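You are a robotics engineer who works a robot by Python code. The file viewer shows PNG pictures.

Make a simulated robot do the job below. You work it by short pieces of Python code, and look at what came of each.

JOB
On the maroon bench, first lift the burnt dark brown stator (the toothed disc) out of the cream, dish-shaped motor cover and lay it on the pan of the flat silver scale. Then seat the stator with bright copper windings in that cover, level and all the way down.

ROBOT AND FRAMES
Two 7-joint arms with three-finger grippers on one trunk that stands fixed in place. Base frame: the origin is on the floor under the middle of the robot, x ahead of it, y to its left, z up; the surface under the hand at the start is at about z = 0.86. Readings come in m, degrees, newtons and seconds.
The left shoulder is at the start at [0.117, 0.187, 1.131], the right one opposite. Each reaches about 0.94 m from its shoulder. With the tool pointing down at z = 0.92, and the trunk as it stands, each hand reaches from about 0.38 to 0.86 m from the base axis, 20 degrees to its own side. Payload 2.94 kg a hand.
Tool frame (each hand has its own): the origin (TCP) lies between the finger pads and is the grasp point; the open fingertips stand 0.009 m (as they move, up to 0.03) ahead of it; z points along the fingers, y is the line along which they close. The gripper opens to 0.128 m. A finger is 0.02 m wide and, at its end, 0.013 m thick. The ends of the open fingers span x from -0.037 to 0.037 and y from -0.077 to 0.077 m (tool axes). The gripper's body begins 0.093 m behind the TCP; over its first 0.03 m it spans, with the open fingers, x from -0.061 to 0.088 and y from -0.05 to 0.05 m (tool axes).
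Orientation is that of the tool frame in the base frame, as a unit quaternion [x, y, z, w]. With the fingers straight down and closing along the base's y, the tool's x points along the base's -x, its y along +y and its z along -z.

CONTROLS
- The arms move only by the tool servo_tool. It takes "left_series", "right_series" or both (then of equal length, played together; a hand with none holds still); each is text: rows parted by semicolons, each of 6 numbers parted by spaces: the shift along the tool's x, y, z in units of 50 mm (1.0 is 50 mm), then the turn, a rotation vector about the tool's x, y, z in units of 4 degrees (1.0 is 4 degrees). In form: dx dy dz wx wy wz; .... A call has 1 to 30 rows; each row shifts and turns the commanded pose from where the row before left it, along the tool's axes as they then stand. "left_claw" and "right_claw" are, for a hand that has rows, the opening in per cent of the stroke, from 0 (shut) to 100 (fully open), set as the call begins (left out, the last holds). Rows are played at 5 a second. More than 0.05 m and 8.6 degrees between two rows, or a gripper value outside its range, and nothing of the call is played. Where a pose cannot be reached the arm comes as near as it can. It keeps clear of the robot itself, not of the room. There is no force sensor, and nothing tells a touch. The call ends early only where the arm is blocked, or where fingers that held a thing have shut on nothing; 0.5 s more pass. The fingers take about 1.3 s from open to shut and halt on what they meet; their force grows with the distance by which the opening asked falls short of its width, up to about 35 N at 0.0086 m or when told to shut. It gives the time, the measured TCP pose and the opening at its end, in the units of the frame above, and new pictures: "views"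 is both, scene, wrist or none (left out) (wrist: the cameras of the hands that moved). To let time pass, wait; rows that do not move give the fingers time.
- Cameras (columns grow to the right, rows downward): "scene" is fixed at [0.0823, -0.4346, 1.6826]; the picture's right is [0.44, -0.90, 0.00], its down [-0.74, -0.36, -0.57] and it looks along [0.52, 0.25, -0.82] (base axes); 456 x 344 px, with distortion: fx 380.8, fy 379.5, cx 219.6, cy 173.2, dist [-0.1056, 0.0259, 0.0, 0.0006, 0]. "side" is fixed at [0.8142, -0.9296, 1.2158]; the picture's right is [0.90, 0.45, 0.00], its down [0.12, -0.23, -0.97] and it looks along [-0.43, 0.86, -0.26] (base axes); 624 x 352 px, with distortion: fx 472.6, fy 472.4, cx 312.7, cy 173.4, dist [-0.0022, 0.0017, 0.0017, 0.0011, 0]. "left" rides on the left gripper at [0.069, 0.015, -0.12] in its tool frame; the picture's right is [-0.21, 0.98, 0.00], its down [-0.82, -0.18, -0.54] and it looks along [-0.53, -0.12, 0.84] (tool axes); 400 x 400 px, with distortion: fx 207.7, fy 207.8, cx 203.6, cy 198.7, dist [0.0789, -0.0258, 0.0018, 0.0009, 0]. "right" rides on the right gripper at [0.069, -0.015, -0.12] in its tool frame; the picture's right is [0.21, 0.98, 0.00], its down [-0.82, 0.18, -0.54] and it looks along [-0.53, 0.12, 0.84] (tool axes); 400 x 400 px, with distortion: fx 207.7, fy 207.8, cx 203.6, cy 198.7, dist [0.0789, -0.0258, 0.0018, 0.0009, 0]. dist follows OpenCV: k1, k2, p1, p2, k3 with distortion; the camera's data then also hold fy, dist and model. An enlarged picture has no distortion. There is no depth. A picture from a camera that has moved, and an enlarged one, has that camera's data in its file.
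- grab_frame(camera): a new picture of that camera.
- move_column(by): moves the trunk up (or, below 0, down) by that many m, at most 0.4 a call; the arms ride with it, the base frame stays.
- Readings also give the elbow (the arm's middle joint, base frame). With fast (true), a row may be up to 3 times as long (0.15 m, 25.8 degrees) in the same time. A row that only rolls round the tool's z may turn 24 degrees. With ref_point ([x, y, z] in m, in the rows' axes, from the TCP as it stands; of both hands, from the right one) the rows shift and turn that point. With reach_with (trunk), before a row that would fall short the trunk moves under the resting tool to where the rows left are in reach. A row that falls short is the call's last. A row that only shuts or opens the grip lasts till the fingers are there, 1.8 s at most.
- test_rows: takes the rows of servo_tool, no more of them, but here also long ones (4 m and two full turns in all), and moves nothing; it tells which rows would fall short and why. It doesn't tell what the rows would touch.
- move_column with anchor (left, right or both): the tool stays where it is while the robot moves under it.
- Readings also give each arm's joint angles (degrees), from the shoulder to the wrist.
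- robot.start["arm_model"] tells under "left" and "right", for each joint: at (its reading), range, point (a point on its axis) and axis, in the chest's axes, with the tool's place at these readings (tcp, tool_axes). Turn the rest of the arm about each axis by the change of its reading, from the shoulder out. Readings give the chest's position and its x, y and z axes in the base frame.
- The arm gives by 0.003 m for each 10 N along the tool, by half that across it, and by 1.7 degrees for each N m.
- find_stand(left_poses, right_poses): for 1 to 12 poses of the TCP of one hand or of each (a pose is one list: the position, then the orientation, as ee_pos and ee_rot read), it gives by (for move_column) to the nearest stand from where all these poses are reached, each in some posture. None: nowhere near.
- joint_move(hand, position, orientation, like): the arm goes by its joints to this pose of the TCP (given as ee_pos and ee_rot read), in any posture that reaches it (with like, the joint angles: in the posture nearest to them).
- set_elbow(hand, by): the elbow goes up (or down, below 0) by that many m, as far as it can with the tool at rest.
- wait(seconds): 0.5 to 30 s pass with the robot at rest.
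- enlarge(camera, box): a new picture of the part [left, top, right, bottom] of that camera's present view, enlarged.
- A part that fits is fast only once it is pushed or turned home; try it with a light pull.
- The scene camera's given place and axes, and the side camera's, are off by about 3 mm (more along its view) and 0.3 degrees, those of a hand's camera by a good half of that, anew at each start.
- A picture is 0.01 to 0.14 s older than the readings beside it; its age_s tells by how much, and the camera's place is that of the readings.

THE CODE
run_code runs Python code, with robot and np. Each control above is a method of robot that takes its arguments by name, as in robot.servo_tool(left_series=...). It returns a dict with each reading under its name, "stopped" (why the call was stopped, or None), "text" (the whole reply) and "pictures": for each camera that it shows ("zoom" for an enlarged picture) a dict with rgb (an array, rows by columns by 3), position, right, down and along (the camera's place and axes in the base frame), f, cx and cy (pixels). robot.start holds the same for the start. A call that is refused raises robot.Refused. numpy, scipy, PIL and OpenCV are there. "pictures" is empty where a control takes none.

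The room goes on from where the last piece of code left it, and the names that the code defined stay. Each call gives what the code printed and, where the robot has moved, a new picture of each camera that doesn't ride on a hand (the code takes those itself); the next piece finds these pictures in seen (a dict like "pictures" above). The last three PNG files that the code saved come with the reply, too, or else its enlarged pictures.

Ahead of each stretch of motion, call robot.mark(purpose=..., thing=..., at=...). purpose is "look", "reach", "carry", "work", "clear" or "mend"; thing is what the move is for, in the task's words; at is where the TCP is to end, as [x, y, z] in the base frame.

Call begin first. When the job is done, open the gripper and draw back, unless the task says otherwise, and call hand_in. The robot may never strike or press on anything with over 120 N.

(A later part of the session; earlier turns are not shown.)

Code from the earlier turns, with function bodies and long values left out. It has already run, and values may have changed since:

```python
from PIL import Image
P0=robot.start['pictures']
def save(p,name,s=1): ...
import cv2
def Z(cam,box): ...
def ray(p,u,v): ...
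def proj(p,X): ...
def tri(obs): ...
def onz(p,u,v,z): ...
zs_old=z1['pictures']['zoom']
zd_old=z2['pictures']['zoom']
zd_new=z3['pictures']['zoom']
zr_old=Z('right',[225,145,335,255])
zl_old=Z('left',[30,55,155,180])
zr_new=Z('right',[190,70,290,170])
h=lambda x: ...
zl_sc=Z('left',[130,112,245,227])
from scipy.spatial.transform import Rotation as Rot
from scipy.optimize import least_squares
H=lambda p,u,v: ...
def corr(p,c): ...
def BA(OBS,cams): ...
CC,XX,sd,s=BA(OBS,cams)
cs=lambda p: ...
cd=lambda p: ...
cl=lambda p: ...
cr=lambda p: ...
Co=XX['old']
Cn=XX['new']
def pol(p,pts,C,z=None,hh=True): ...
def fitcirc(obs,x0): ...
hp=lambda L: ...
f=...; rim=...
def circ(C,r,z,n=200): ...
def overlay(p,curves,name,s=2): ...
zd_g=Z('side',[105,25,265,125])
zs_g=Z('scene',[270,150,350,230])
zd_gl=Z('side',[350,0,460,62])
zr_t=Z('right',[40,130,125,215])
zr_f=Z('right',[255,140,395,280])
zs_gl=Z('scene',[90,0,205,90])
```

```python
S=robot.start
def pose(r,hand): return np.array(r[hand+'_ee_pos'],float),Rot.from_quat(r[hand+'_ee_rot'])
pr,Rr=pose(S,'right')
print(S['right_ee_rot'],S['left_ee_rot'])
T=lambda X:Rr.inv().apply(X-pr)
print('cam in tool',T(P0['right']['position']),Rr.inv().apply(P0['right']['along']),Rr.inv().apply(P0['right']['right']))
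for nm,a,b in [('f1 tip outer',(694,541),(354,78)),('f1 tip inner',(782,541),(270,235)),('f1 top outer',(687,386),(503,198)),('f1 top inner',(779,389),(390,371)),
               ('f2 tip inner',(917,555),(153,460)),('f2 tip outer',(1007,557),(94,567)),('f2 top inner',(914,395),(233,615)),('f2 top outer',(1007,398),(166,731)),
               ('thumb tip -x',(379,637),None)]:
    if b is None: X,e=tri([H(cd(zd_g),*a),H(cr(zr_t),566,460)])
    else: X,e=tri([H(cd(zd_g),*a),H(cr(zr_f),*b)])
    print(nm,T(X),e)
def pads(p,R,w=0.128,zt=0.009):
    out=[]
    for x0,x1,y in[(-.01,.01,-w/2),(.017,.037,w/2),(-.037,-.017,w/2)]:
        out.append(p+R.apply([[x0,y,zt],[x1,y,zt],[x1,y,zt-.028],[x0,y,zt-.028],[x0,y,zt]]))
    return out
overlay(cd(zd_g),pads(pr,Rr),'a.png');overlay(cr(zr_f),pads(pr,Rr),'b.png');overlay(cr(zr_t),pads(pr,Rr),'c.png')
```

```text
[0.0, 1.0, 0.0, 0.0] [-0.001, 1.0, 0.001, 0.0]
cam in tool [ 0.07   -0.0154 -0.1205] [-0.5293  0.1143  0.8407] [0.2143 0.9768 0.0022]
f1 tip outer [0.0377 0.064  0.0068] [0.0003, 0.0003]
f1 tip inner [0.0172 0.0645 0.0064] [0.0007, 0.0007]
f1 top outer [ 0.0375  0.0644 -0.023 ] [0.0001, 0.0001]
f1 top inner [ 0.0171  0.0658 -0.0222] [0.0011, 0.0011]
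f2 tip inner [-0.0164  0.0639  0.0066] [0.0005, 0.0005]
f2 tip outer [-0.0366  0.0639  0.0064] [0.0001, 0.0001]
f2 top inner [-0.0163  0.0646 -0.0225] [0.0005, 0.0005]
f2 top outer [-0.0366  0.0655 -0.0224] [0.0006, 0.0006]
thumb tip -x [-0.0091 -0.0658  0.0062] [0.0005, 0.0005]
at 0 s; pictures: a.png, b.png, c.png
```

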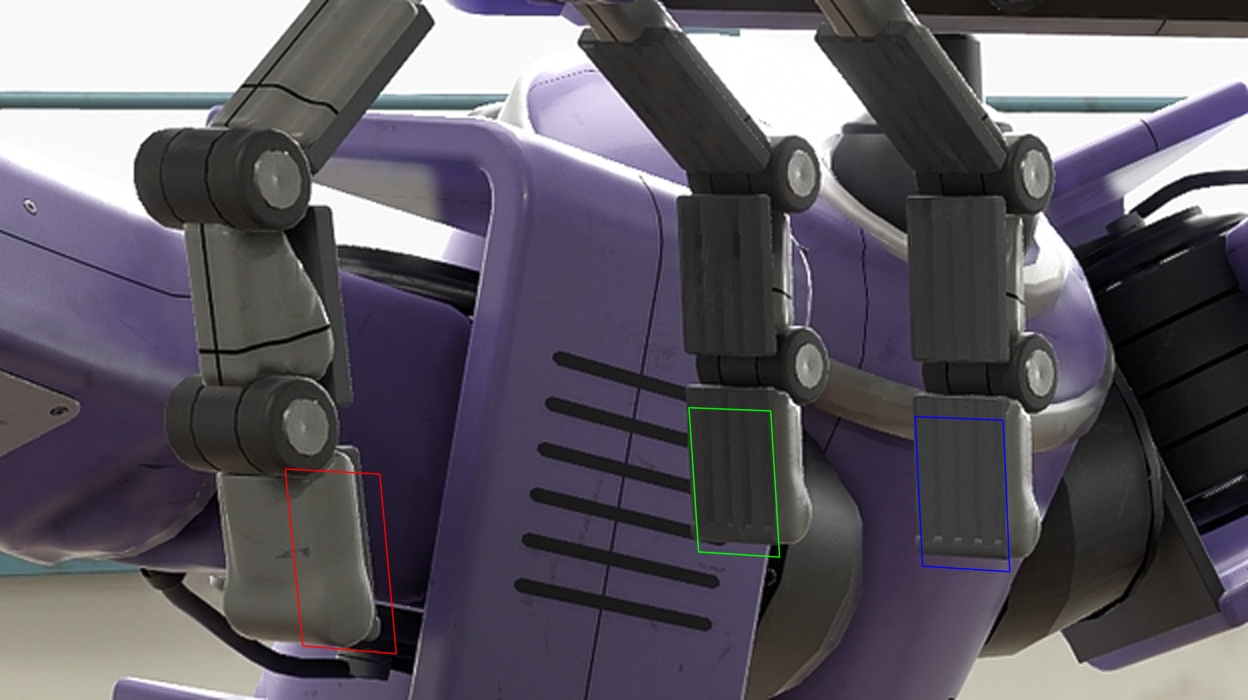

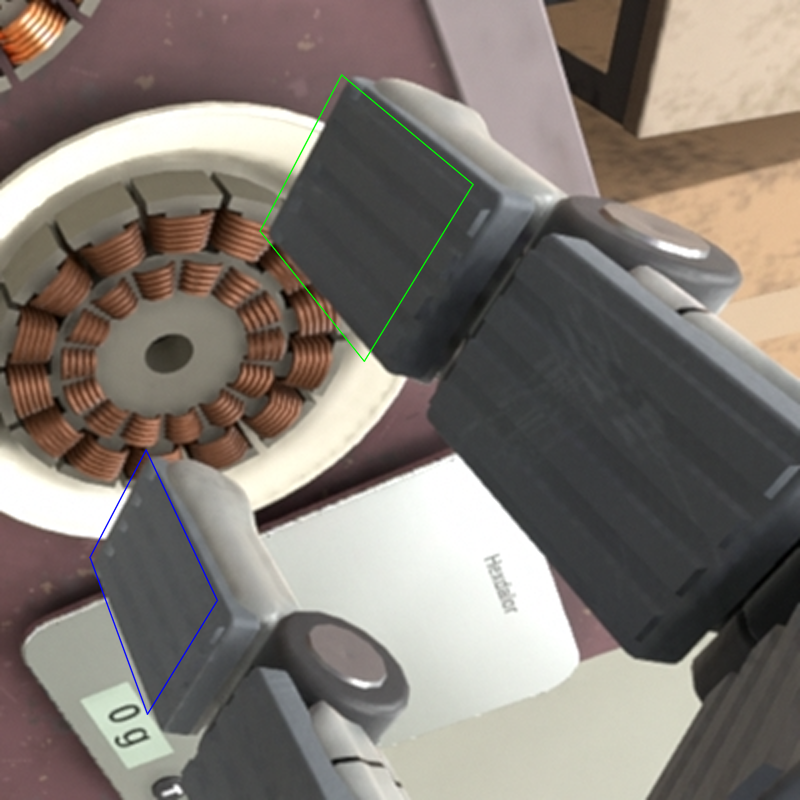

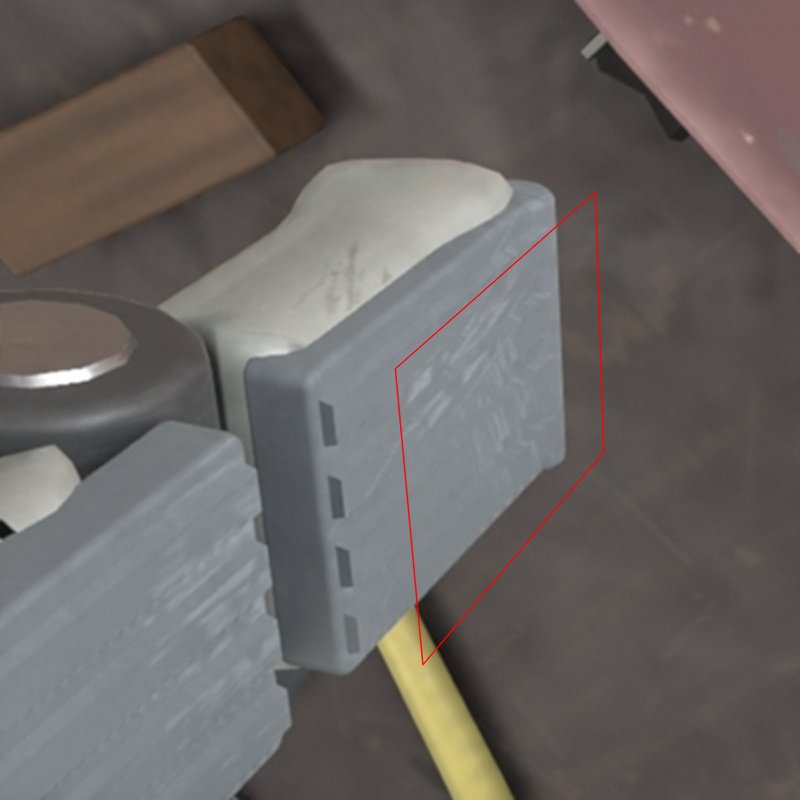

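```python
zc1=Z('side',[282,228,362,298]); zc2=Z('side',[345,228,425,298]); zc3=Z('scene',[203,158,289,232])
save(zc1,'a.png',2);save(zc2,'b.png',2);save(zc3,'c.png',2.5)
```

```text
at 0 s; pictures: a.png, b.png, c.png
```

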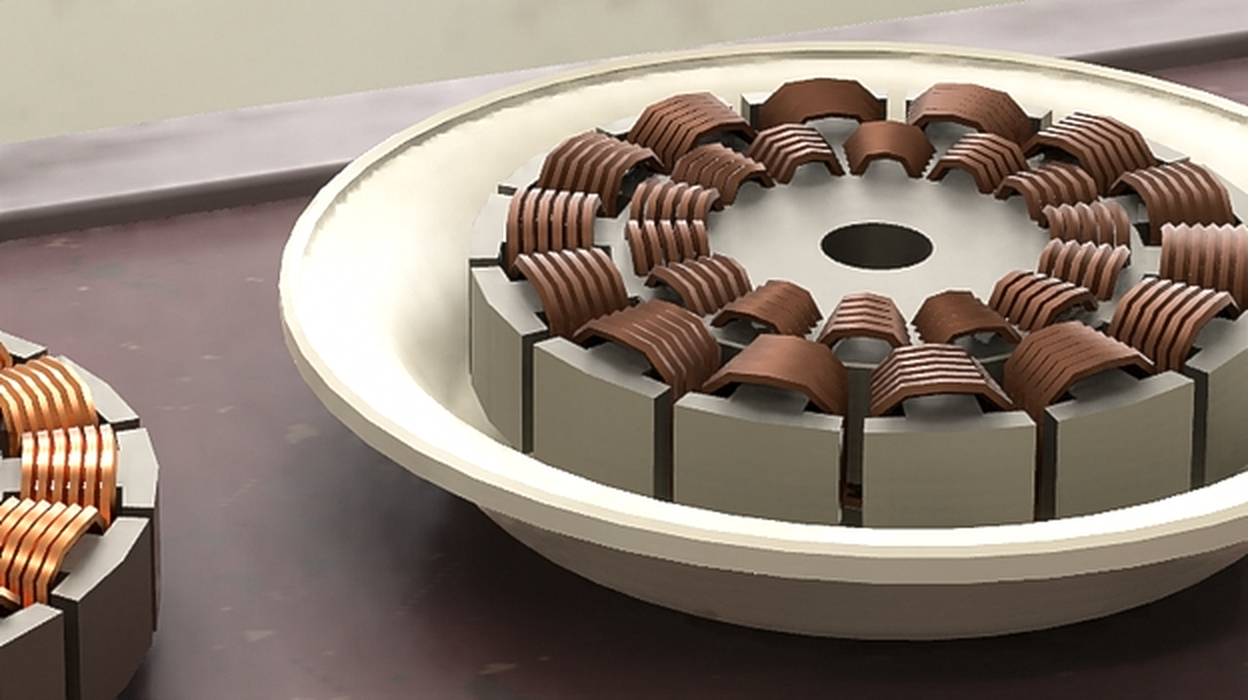

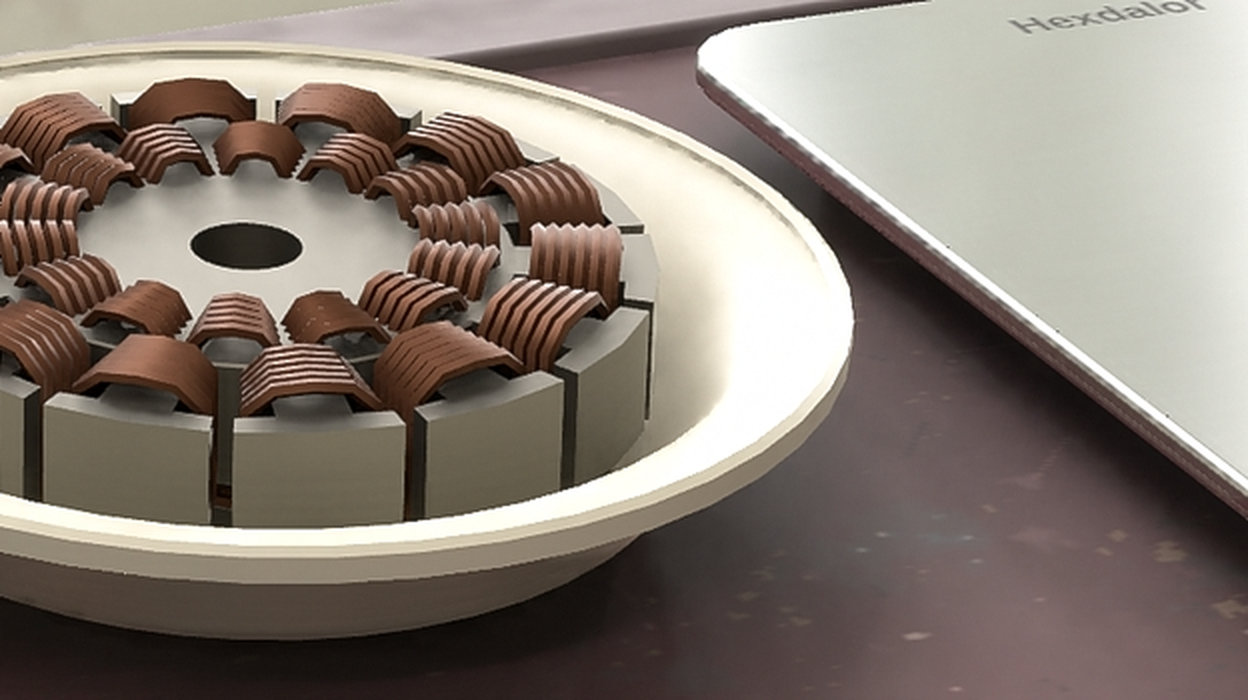

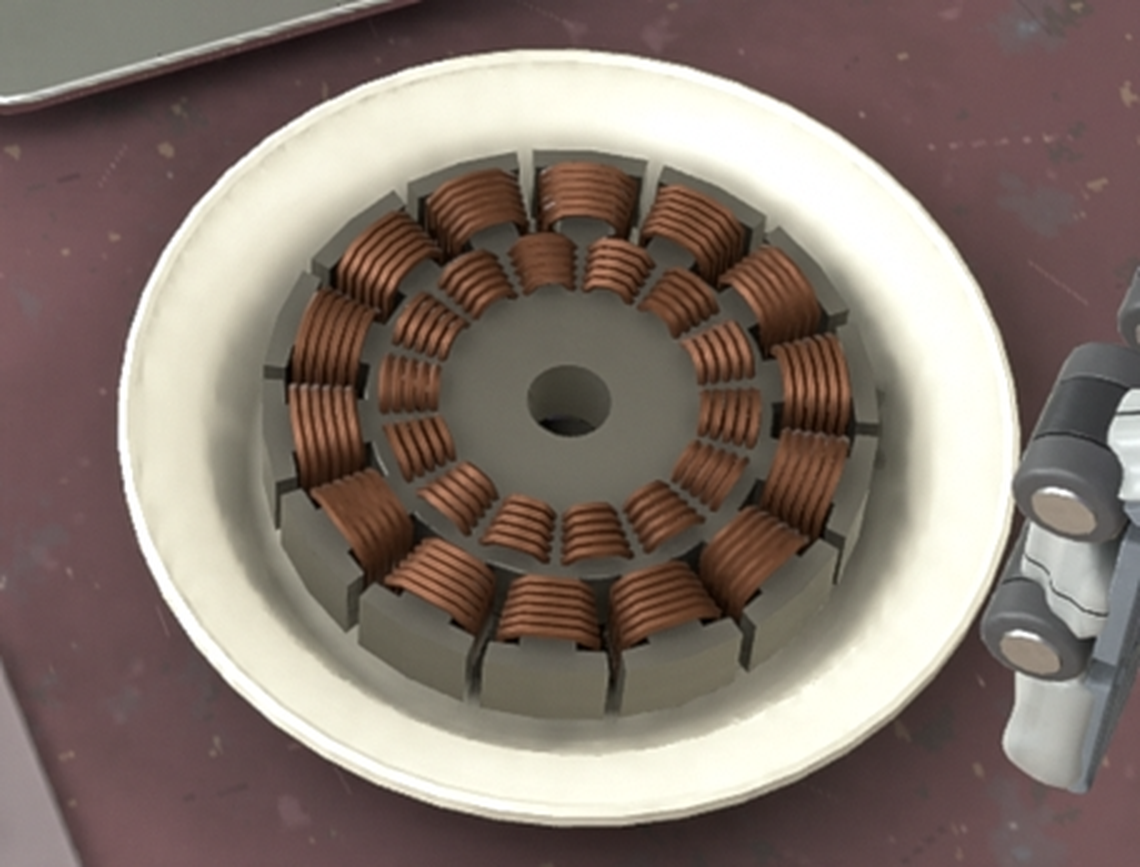

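```python
h25=lambda L:[((u+.5)/2.5-.5,(v+.5)/2.5-.5) for u,v in L]
def fitrz(obs,x0,C):
    def res(x):
        r=[]
        for p,pts in obs:
            for u,v in pts:
                X=onz(p,u,v,x[1]); r.append(np.hypot(*(X-C)[:2]-x[2:4])-x[0])
        return np.array(r)
    s=least_squares(res,list(x0)+[0,0]);return s.x,s.fun*1000
print('rim top',fitrz([(cd(zc1),hp([(279,290),(880,42),(860,558),(500,489),(500,90)])),(cd(zc2),hp([(853,312),(700,132),(600,505)])),(cs(zc3),h25([(119,420),(565,48),(590,815),(300,115),(850,128)]))],[.095,.89],Co))
print('stator top',fitrz([(cd(zc1),hp([(470,258),(533,346),(657,397),(674,405),(841,429),(863,430),(1035,423),(1058,418),(1193,380),(1208,373)])),(cs(zc3),h25([(263,380),(533,150),(878,425),(482,648),(607,657),(741,627),(313,262),(765,215)]))],[.065,.896],Co))
print('stator bottom (scene)');
for u,v in h25([(481,708),(604,716),(620,712),(737,682),(466,699),(358,645)]):
    zs=np.linspace(.86,.9,401);r=[np.hypot(*(onz(cs(zc3),u,v,z)-Co)[:2]) for z in zs];print(zs[np.argmin(abs(np.array(r)-.065))])
for u,v in [(306,288),(375,276),(228,284),(168,262)]:
    zs=np.linspace(.855,.88,251);r=[np.hypot(*(onz(cd(zd_new),u,v,z)-Cn)[:2]) for z in zs];print('new bottom',zs[np.argmin(abs(np.array(r)-.065))])
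cur=[circ(Co,.065,Co[2]),circ(Co,.0955,.891),circ(Co,.076,.882),circ(Co,.068,.86)]
overlay(cd(zc1),cur,'a.png');overlay(cs(zc3),cur,'b.png',2.5);overlay(cl(zl_old),cur,'c.png')
```

```text
rim top (array([ 0.0952,  0.8939,  0.0006, -0.0011]), array([ 0.1275, -1.1747,  1.0888,  0.7191, -0.8999, -0.2642,  1.536 , -3.007 ,  0.9068, -0.6385, -0.0459,  0.1444,  1.5074]))
stator top (array([ 0.0643,  0.8968,  0.0009, -0.0002]), array([ 1.3968,  1.6369,  0.1871,  1.0211, -0.2136, -0.3208, -0.1797, -0.5751,  0.0392,  0.1434,  0.8801, -0.0902,  0.1525, -1.0215, -2.2381,
       -0.5613, -0.0675, -0.1893]))
stator bottom (scene)
0.8767
0.8783
0.8794
0.8758
0.8786
0.8766
new bottom 0.8668
new bottom 0.8665
new bottom 0.8671
new bottom 0.8668
at 0 s; pictures: a.png, b.png, c.png
```

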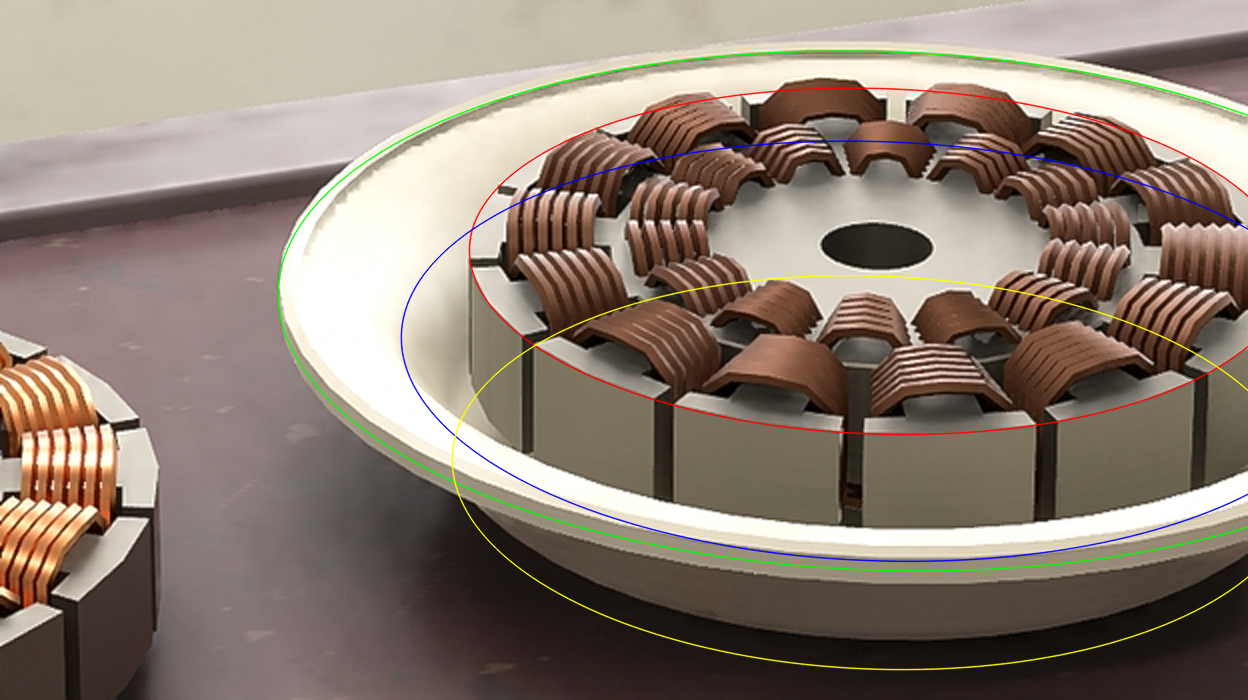

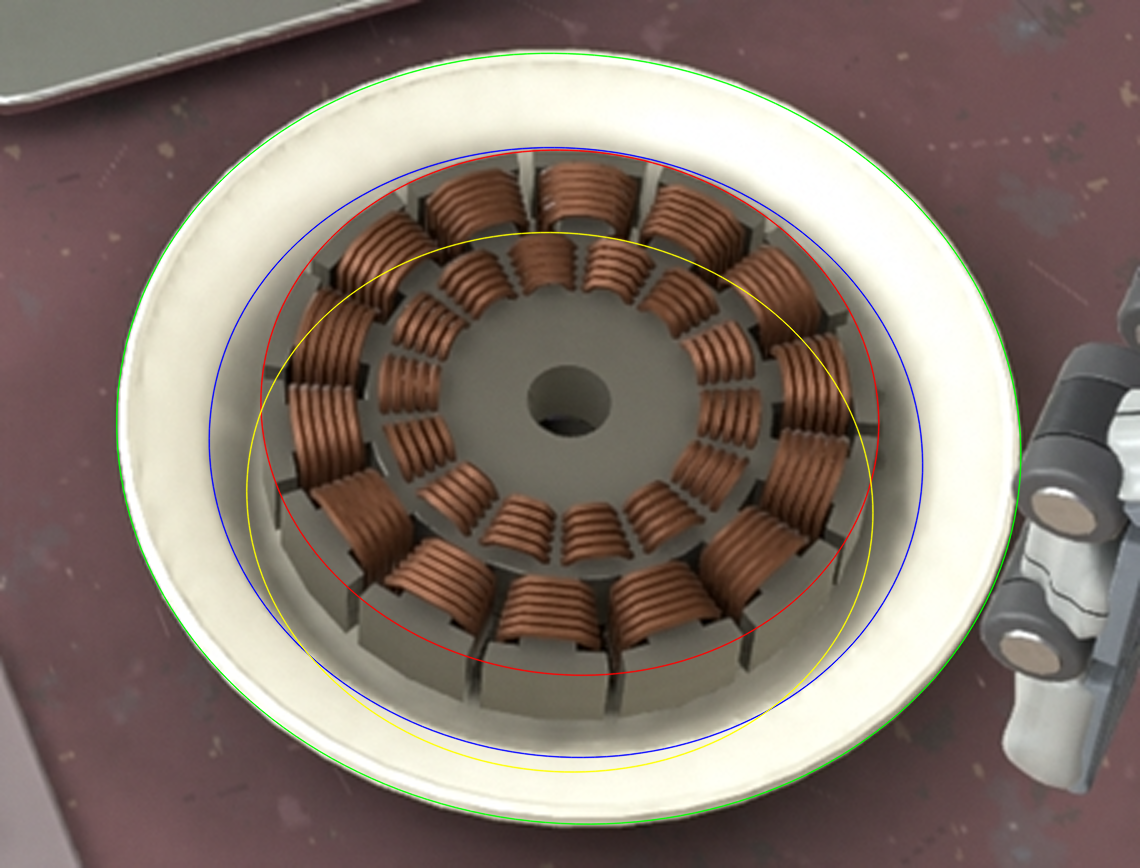

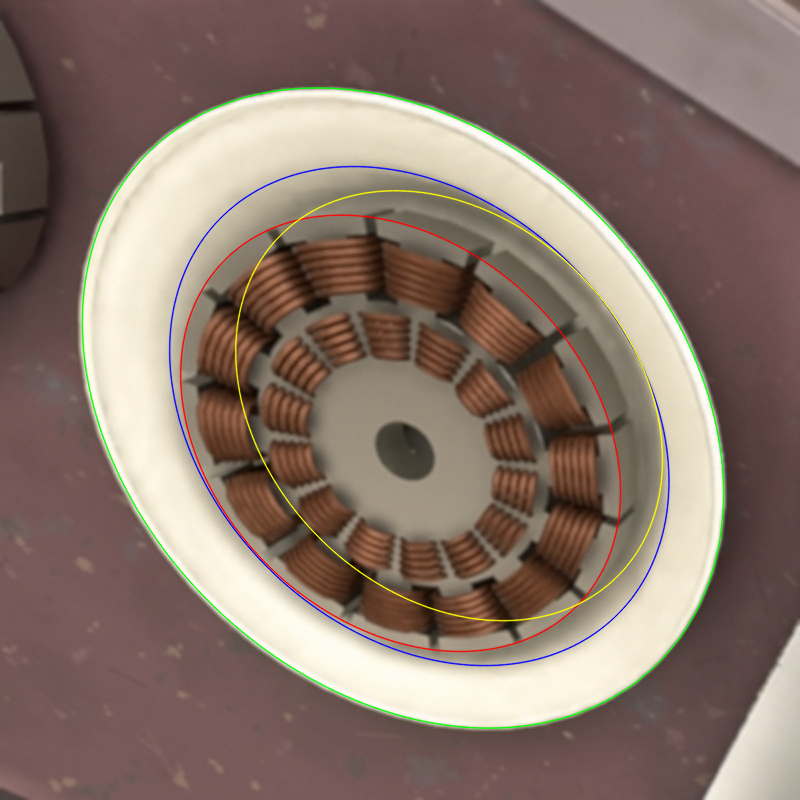

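```python
zsc=XX['H'][2]
# scale edges from left cam
E={'a':[(288,95),(58,520)],'b':[(378,68),(730,297)],'c':[(735,375),(465,725)],'d':[(385,741),(75,590)]}
L={k:[onz(cl(zl_sc),h(u),h(v),zsc) for u,v in E[k]] for k in E}
def isect(a,b):
    t=np.linalg.solve(np.array([(a[1]-a[0])[:2],-(b[1]-b[0])[:2]]).T,(b[0]-a[0])[:2]);return a[0]+t[0]*(a[1]-a[0])
K4=np.array([isect(L[a],L[b]) for a,b in('ab','bc','cd','da')]);print(K4,np.linalg.norm(K4-np.roll(K4,1,0),axis=1));Csc=K4.mean(0);print(Csc)
def Rdown(az): # closing axis (tool y) azimuth
    return Rot.from_euler('z',az-90,degrees=True)*Rot.from_quat([0,1,0,0])
CMD={'left':(np.array([0.5604,-0.0644,1.2088]),Rdown(90)),'right':(np.array([0.4152,-0.4853,1.1487]),Rdown(90))}
def rows_from(start,poses):
    p,R=start;out=[]
    for q,Q in poses:
        d=R.inv().apply(q-p)/0.05;w=np.degrees((R.inv()*Q).as_rotvec())/4
        out.append(' '.join('%.5f'%x for x in np.r_[d,w]));p,R=q,Q
    return '; '.join(out)
from math import comb
def curve(start,ctrl,Rend,n,rot=(0,1)):
    P=np.array([start[0]]+[np.array(c,float) for c in ctrl]);m=len(P)-1
    t=np.linspace(0,1,801);B=sum(comb(m,i)*(t**i*(1-t)**(m-i))[:,None]*P[i] for i in range(m+1))
    s=np.r_[0,np.cumsum(np.linalg.norm(np.diff(B,axis=0),axis=1))];s/=max(s[-1],1e-12)
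    w=(start[1].inv()*Rend).as_rotvec();out=[]
    for k in range(1,n+1):
        u=k/n;e=u*u*(3-2*u)
        p=np.array([np.interp(e,s,B[:,j]) for j in range(3)])
        a=np.clip((u-rot[0])/(rot[1]-rot[0]),0,1);a=a*a*(3-2*a)
        out.append((p,start[1]*Rot.from_rotvec(w*a)))
    return out
def show(r):
    print('t',r['time_s'],'stopped',r['stopped'])
    for hd in('left','right'):
        p,R=pose(r,hd);print(hd,p,'err mm',(p-CMD[hd][0])*1000,'rot err',np.degrees((R*CMD[hd][1].inv()).as_rotvec()),'w',r[hd+'_gripper_width'],r[hd+'_joint angles'],r[hd+'_elbow'])
    print(r['chest position'])
def go(left=None,right=None,**kw):
    a={}
    if left: a['left_series']=rows_from(CMD['left'],left)
    if right: a['right_series']=rows_from(CMD['right'],right)
    r=robot.servo_tool(**a,**kw)
    if left: CMD['left']=left[-1]
    if right: CMD['right']=right[-1]
    show(r);return r
hov=np.array([Co[0],Co[1],0.914])
for az in (71,45.3,19.6):
    R=Rdown(az);tgt=hov-R.apply([0,0.0012,0])
    path=curve(CMD['left'],[[tgt[0],tgt[1]+0.02,1.08],[tgt[0],tgt[1],1.02],tgt],R,16,(0,.85))
    print(az,robot.test_rows(left_series=rows_from(CMD['left'],path))['text'])
```

```text
[[ 0.5697 -0.1241  0.8789]
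 [ 0.6893 -0.0057  0.8789]
 [ 0.845  -0.1592  0.8789]
 [ 0.7251 -0.2798  0.8789]] [0.2199 0.1683 0.2187 0.17  ]
[ 0.7073 -0.1422  0.8789]
71 every row is in reach
45.3 every row is in reach
19.6 every row is in reach
at 0 s; pictures: scene, side
```

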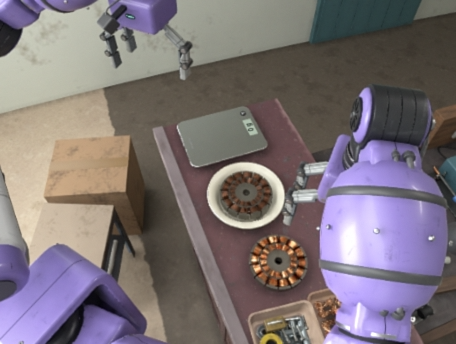

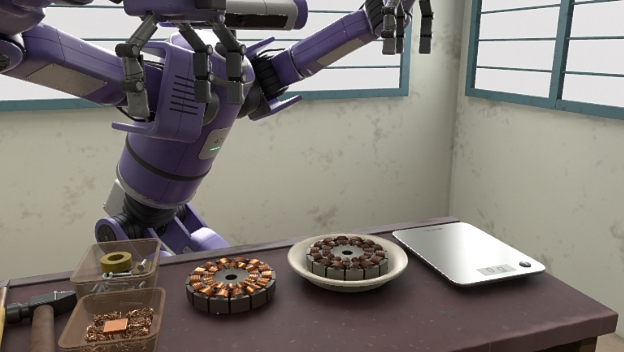

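```python
R=Rdown(19.6);tgt=hov-R.apply([0,0.0012,0])
path=curve(CMD['left'],[[tgt[0],tgt[1]+0.02,1.08],[tgt[0],tgt[1],1.02],tgt],R,17,(0,.88))
more=[(tgt-[0,0,.016],R),(tgt+[0,0,.04],R),(np.array([.699,-.134,.94]),Rdown(30)),(np.array([.699,-.134,.905]),Rdown(30))]
t=robot.test_rows(left_series=rows_from(CMD['left'],path+more))['text'];print(t)
if 'every row' in t:
    robot.mark(purpose='reach',thing='burnt dark brown stator',at=[float(x) for x in tgt])
    r=go(left=path,left_claw=100,views='wrist')
    save(r['pictures']['left'],'a.png',2)
    zd=Z('side',[280,195,420,295]);save(zd,'b.png',2)
```

```text
left hand would fall short: row 20, 21 (row 20: joint 7 at its end (1 is at the shoulder); short by 0.199 m and 9.0 degrees; another posture of the arm reaches the last pose; with reach_with the robot looks for a place from which the rows are in reach)
at 0 s; pictures: scene, side
```

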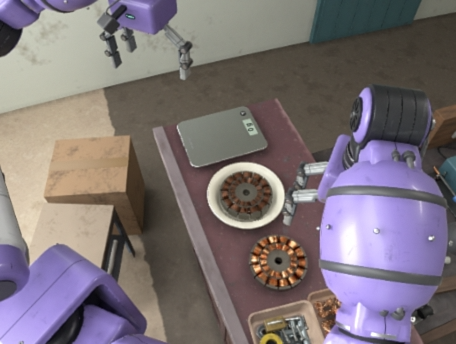

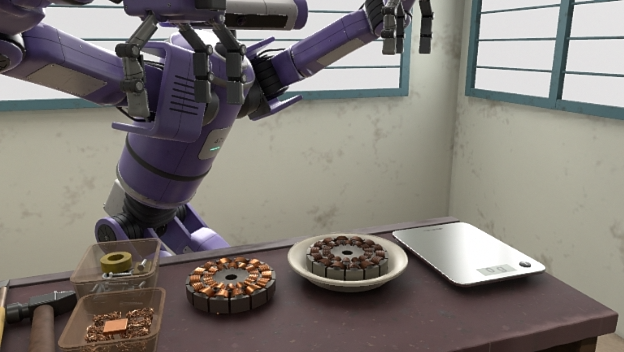

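```python
for az,az2 in ((5,50),(19.6,50),(35,45),(45.3,45.3),(45.3,60)):
    R=Rdown(az);tgt=hov-R.apply([0,0.0012,0])
    path=curve(CMD['left'],[[tgt[0],tgt[1]+0.02,1.08],[tgt[0],tgt[1],1.02],tgt],R,17,(0,.88))
    more=[(tgt-[0,0,.016],R),(tgt+[0,0,.04],R),(np.array([.699,-.134,.94]),Rdown(az2)),(np.array([.699,-.134,.905]),Rdown(az2)),(np.array([.699,-.134,1.0]),Rdown(az2))]
    print(az,az2,robot.test_rows(left_series=rows_from(CMD['left'],path+more))['text'])
```

```text
5 50 left hand would fall short: row 12, 13, 14, 15, 16, 17, 18, 19, 20 (row 12: joint 7 at its end (1 is at the shoulder); short by 0.028 m and 6.0 degrees; another posture of the arm reaches the last pose; with reach_with the robot looks for a place from which the rows are in reach)
19.6 50 every row is in reach
35 45 every row is in reach
45.3 45.3 every row is in reach
45.3 60 every row is in reach
at 0 s; pictures: scene, side
```

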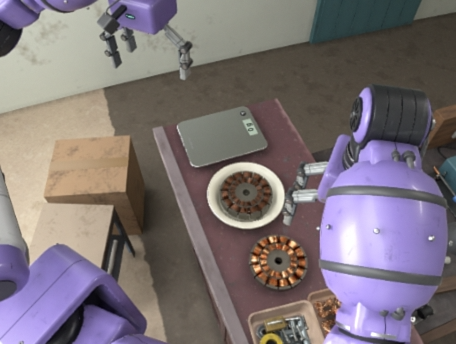

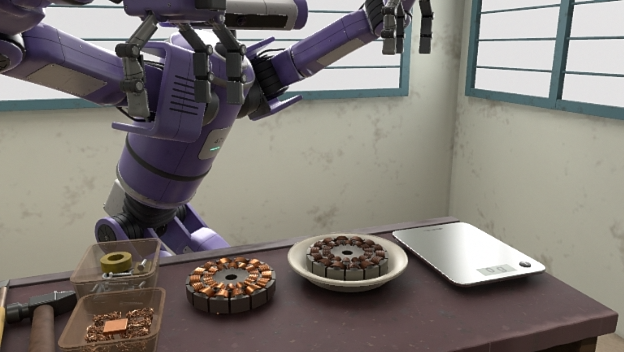

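```python
R=Rdown(45.3);tgt=hov-R.apply([0,0.0012,0])
path=curve(CMD['left'],[[tgt[0],tgt[1]+0.02,1.08],[tgt[0],tgt[1],1.02],tgt],R,16,(0,.85))
robot.mark(purpose='reach',thing='burnt dark brown stator',at=[float(x) for x in tgt])
r=go(left=path,left_claw=100,views='wrist');r1=r
save(r['pictures']['left'],'a.png',2)
zd=Z('side',[280,200,420,295]);save(zd,'b.png',2)
```

```text
t 1.9 stopped stopped in row 8 (left hand): the arm was blocked (arm near the robot's body); the commanded pose is now the measured one
left [ 0.5543 -0.1545  1.1443] err mm [  4.2858 130.8327 230.3   ] rot err [ 0.1951  0.1701 27.7914] w 0.1281 [146.4, 30.3, -71.7, 69.4, -69.6, 105.7, -121.4] [0.4479, 0.1486, 1.282]
right [ 0.4137 -0.4857  1.1497] err mm [-1.5 -0.4  1. ] rot err [-0.1146  0.      0.    ] w 0.1278 [-62.1, 100.2, 123.2, 95.8, 109.5, -115.2, 16.5] [0.1174, -0.5391, 1.229]
[0.0688, 0.0003, 1.1175]
at 2 s; pictures: scene, side, a.png, b.png
```

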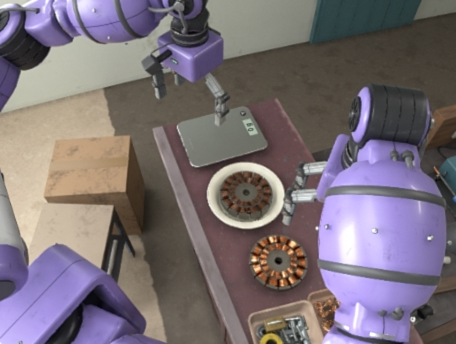

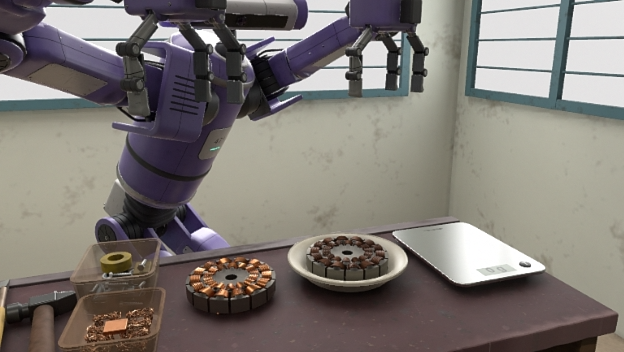

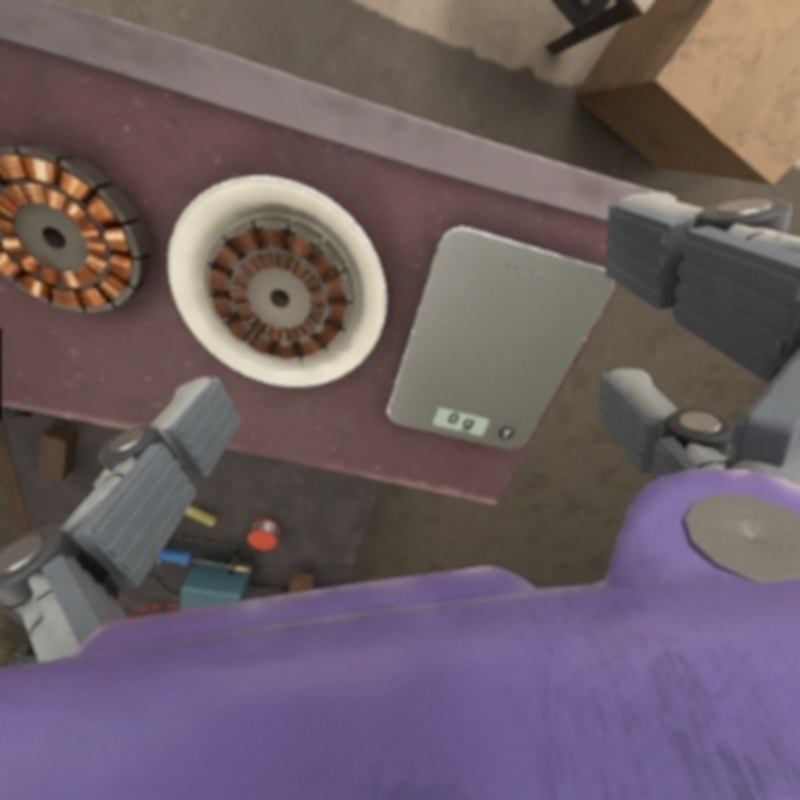

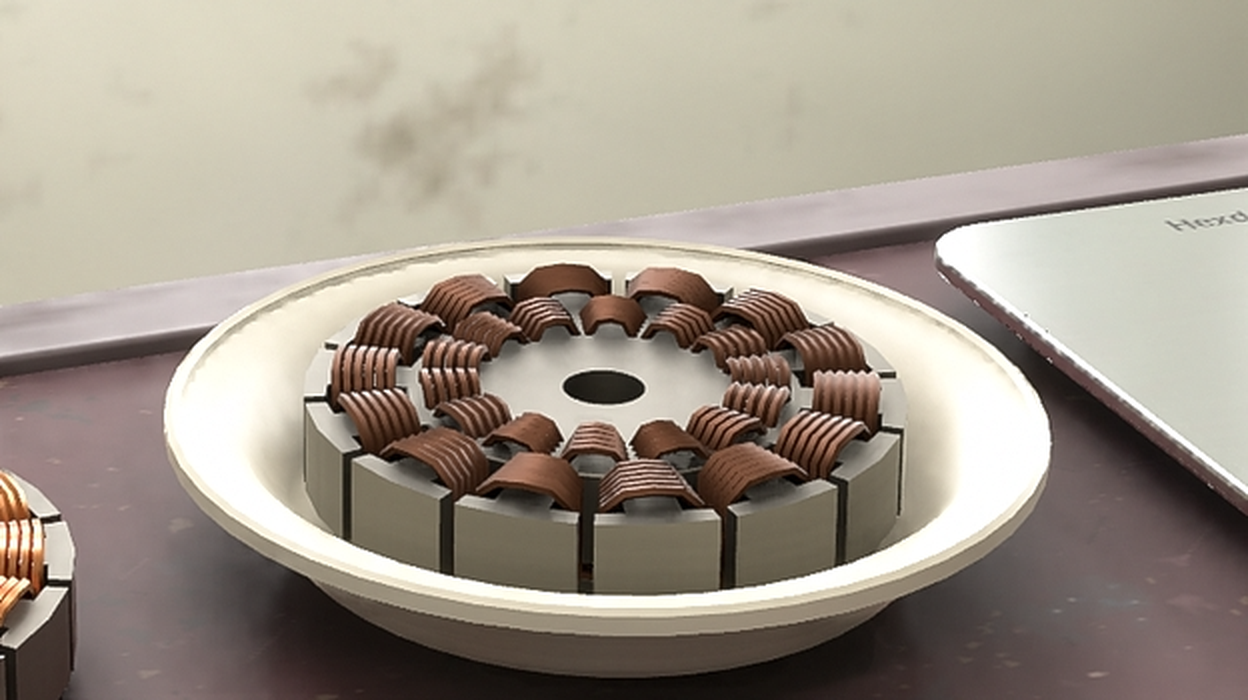

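```python
CMD['left']=pose(r1,'left')
AM=S['arm_model']
def fk(hand,q,r=r1):
    m=AM[hand];pts=np.array(m['point']+[m['tcp']],float);ax=np.array(m['axis'],float);TA=np.array(m['tool_axes'],float)
    for i in range(7):
        Q=Rot.from_rotvec(ax[i]/np.linalg.norm(ax[i])*np.radians(q[i]-m['at'][i]))
        pts[i+1:]=pts[i]+Q.apply(pts[i+1:]-pts[i]);ax[i+1:]=Q.apply(ax[i+1:]) if i<6 else ax[i+1:];TA=Q.apply(TA)
    A=np.array(r['chest axes']);c=np.array(r['chest position'])
    return c+pts@A,Rot.from_matrix((TA@A).T),ax@A
def ik(hand,q,p,R,r=r1):
    q=np.array(q,float)
    for it in range(30):
        pts,Q,ax=fk(hand,q,r);e=np.r_[p-pts[-1],(R*Q.inv()).as_rotvec()]
        if np.linalg.norm(e)<1e-5:break
        J=np.array([np.r_[np.cross(ax[i],pts[-1]-pts[i]),ax[i]] for i in range(7)]).T
        q+=np.degrees(np.linalg.pinv(J)@e)*.7
    return q
print(fk('left',r1['left_joint angles'])[0])
q=S['left_joint angles']
for p,Q in path:
    q=ik('left',q,p,Q);print(p,np.round(q,0),fk('left',q)[0][3])
save(Z('side',[170,0,400,130]),'a.png',2);save(Z('scene',[0,180,220,344]),'b.png',2)
print(robot.find_stand(left_poses=[list(map(float,np.r_[tgt,R.as_quat()]))])['text'])
print(robot.find_stand(right_poses=[list(map(float,np.r_[tgt,Rdown(122).as_quat()])),list(map(float,np.r_[.699,-.134,.905,Rdown(122).as_quat()]))])['text'])
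```

```text
[[ 0.0855  0.1259  1.1064]
 [ 0.1163  0.1872  1.1313]
 [ 0.2162  0.1847  1.1755]
 [ 0.4464  0.148   1.2827]
 [ 0.5004  0.058   1.3217]
 [ 0.556  -0.1551  1.3826]
 [ 0.5557 -0.1549  1.3276]
 [ 0.5548 -0.1544  1.1447]]
[ 0.5602 -0.0681  1.2064] [ 146.   40.  -64.   73.  -70.  115. -108.] [0.443  0.2098 1.2931]
[ 0.5597 -0.0785  1.1997] [ 146.   39.  -64.   73.  -71.  114. -109.] [0.4448 0.2025 1.2902]
[ 0.5589 -0.0945  1.1891] [ 145.   37.  -64.   72.  -71.  113. -111.] [0.4474 0.1908 1.2855]
[ 0.5578 -0.1151  1.1751] [ 144.   34.  -65.   71.  -72.  112. -114.] [0.4501 0.1753 1.2791]
[ 0.5566 -0.1391  1.158 ] [ 144.   31.  -65.   70.  -74.  110. -118.] [0.4524 0.1565 1.2711]
[ 0.5553 -0.1654  1.1382] [ 143.   28.  -66.   68.  -75.  109. -122.] [0.4536 0.1352 1.2615]
[ 0.554  -0.1925  1.1157] [ 142.   24.  -67.   66.  -77.  107. -126.] [0.4535 0.1126 1.2505]
[ 0.5527 -0.2189  1.0907] [ 141.   20.  -68.   64.  -78.  105. -131.] [0.452  0.0901 1.2378]
[ 0.5516 -0.2427  1.0633] [ 140.   16.  -69.   61.  -80.  102. -136.] [0.4496 0.0695 1.2236]
[ 0.5508 -0.2618  1.0337] [ 138.   13.  -70.   59.  -82.  100. -140.] [0.4475 0.0531 1.2079]
[ 0.5503 -0.2746  1.0034] [ 137.   11.  -71.   58.  -83.   98. -143.] [0.4466 0.0427 1.1916]
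[ 0.5501 -0.2814  0.9747] [ 135.   10.  -72.   57.  -85.   96. -146.] [0.4471 0.0379 1.1759]
[ 0.55   -0.2842  0.95  ] [ 133.    9.  -73.   58.  -86.   94. -147.] [0.4482 0.0365 1.1624]
[ 0.55   -0.2851  0.9308] [ 131.    9.  -74.   58.  -87.   93. -147.] [0.4491 0.0365 1.1519]
[ 0.55   -0.2853  0.9184] [ 130.    8.  -75.   58.  -87.   92. -147.] [0.4497 0.0367 1.1451]
[ 0.55   -0.2853  0.914 ] [ 130.    8.  -75.   58.  -88.   91. -147.] [0.4499 0.0368 1.1427]
by: 0.0
by: 0.1
at 2 s; pictures: scene, side, a.png, b.png
```

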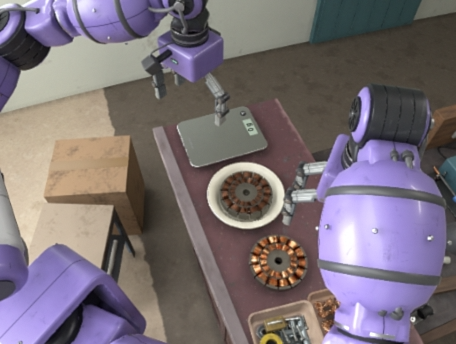

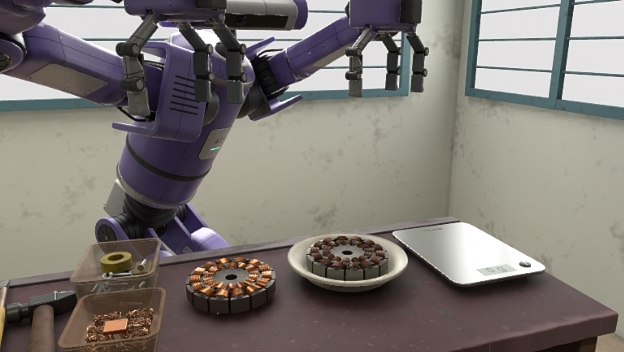

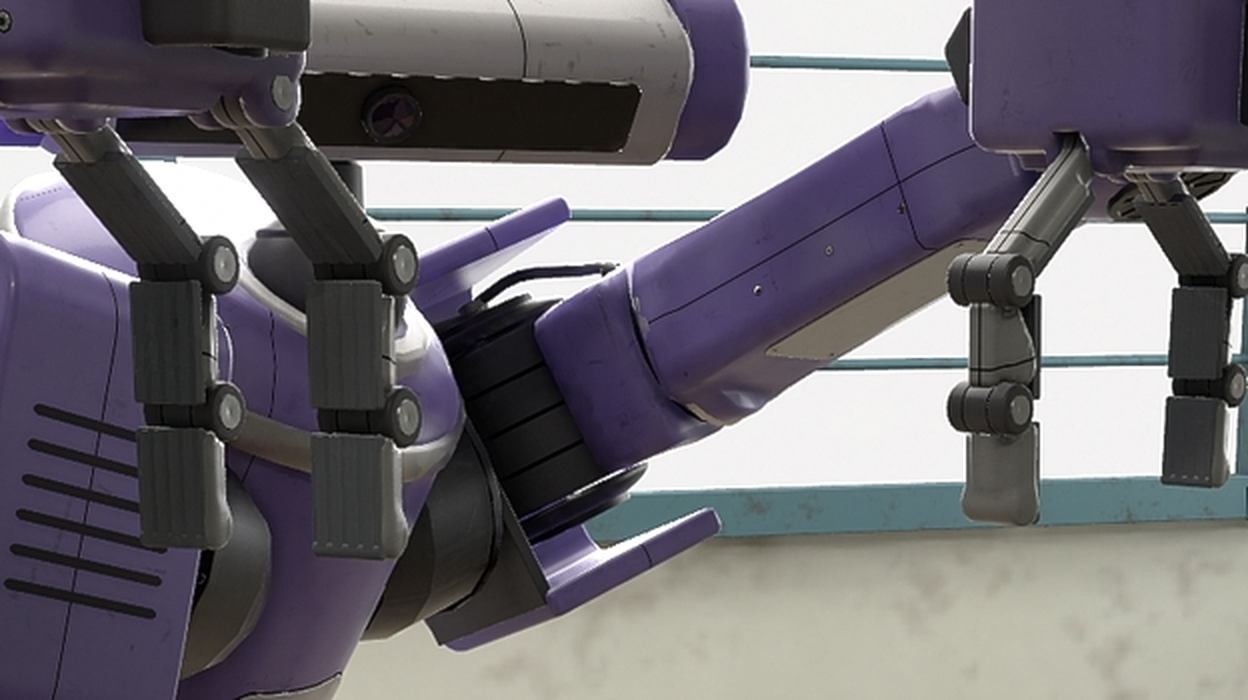

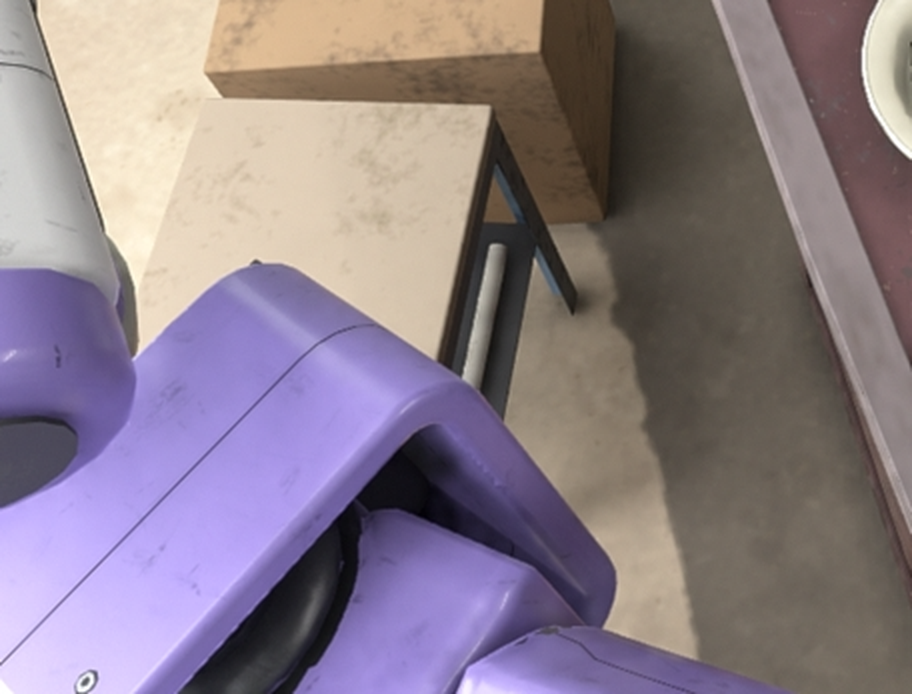

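```python
head=np.array([[0.225,y,1.305] for y in np.linspace(-.14,.14,15)])
def hd(q):
    pts=fk('left',q)[0];seg=pts[1]+np.linspace(0,1,30)[:,None]*(pts[3]-pts[1])
    return np.linalg.norm(seg[:,None]-head[None],axis=2).min()
print('start',hd(S['left_joint angles']),'now',hd(r1['left_joint angles']))
q=r1['left_joint angles']
for p,Q in path[5:]:
    q=ik('left',q,p,Q);print('old',p,round(hd(q),3))
path2=curve(CMD['left'],[[0.553,-0.16,0.97],[tgt[0],tgt[1],1.01],tgt],R,14,(0,.8))
q=r1['left_joint angles']
for p,Q in path2:
    q=ik('left',q,p,Q);print('new',p,round(hd(q),3),np.round(q))
print(robot.test_rows(left_series=rows_from(CMD['left'],path2))['text'])
zl1_old=Z('left',[80,85,200,205]);zl1_new=Z('left',[0,70,85,160]);zl1_sc=Z('left',[190,110,310,230])
save(zl1_old,'a.png',2);save(zl1_new,'b.png',2);save(zl1_sc,'c.png',2)
```

```text
start 0.1222195494670346 now 0.11617317164474376
old [ 0.5553 -0.1654  1.1382] 0.117
old [ 0.554  -0.1925  1.1157] 0.12
old [ 0.5527 -0.2189  1.0907] 0.126
old [ 0.5516 -0.2427  1.0633] 0.132
old [ 0.5508 -0.2618  1.0337] 0.139
old [ 0.5503 -0.2746  1.0034] 0.147
old [ 0.5501 -0.2814  0.9747] 0.154
old [ 0.55   -0.2842  0.95  ] 0.16
old [ 0.55   -0.2851  0.9308] 0.164
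old [ 0.55   -0.2853  0.9184] 0.167
old [ 0.55   -0.2853  0.914 ] 0.168
new [ 0.5543 -0.1547  1.1402] 0.118 [ 146.   30.  -72.   70.  -70.  105. -122.]
new [ 0.5542 -0.1553  1.1289] 0.121 [ 145.   31.  -72.   72.  -70.  104. -123.]
new [ 0.554  -0.1572  1.1115] 0.126 [ 143.   31.  -72.   73.  -71.  103. -124.]
new [ 0.5538 -0.1614  1.0896] 0.132 [ 142.   30.  -73.   75.  -73.  101. -127.]
new [ 0.5534 -0.1693  1.0649] 0.138 [ 140.   29.  -73.   76.  -74.   99. -129.]
new [ 0.5529 -0.1825  1.0398] 0.143 [ 138.   27.  -74.   76.  -76.   97. -132.]
new [ 0.5523 -0.2014  1.017 ] 0.147 [ 137.   24.  -75.   74.  -77.   96. -136.]
new [ 0.5516 -0.2242  0.9981] 0.15 [ 136.   21.  -76.   70.  -79.   94. -139.]
new [ 0.551  -0.2474  0.9817] 0.153 [ 136.   17.  -76.   66.  -80.   93. -143.]
new [ 0.5505 -0.2669  0.9646] 0.157 [ 135.   13.  -77.   62.  -81.   92. -145.]
new [ 0.5502 -0.2792  0.9461] 0.161 [ 134.   10.  -78.   59.  -82.   91. -147.]
new [ 0.55   -0.2841  0.9294] 0.165 [ 133.    9.  -79.   58.  -82.   90. -147.]
new [ 0.55   -0.2853  0.9181] 0.168 [ 133.    9.  -79.   58.  -83.   89. -147.]
new [ 0.55   -0.2853  0.914 ] 0.169 [ 132.    9.  -80.   58.  -83.   89. -147.]
every row is in reach
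at 2 s; pictures: scene, side, a.png, b.png, c.png
```

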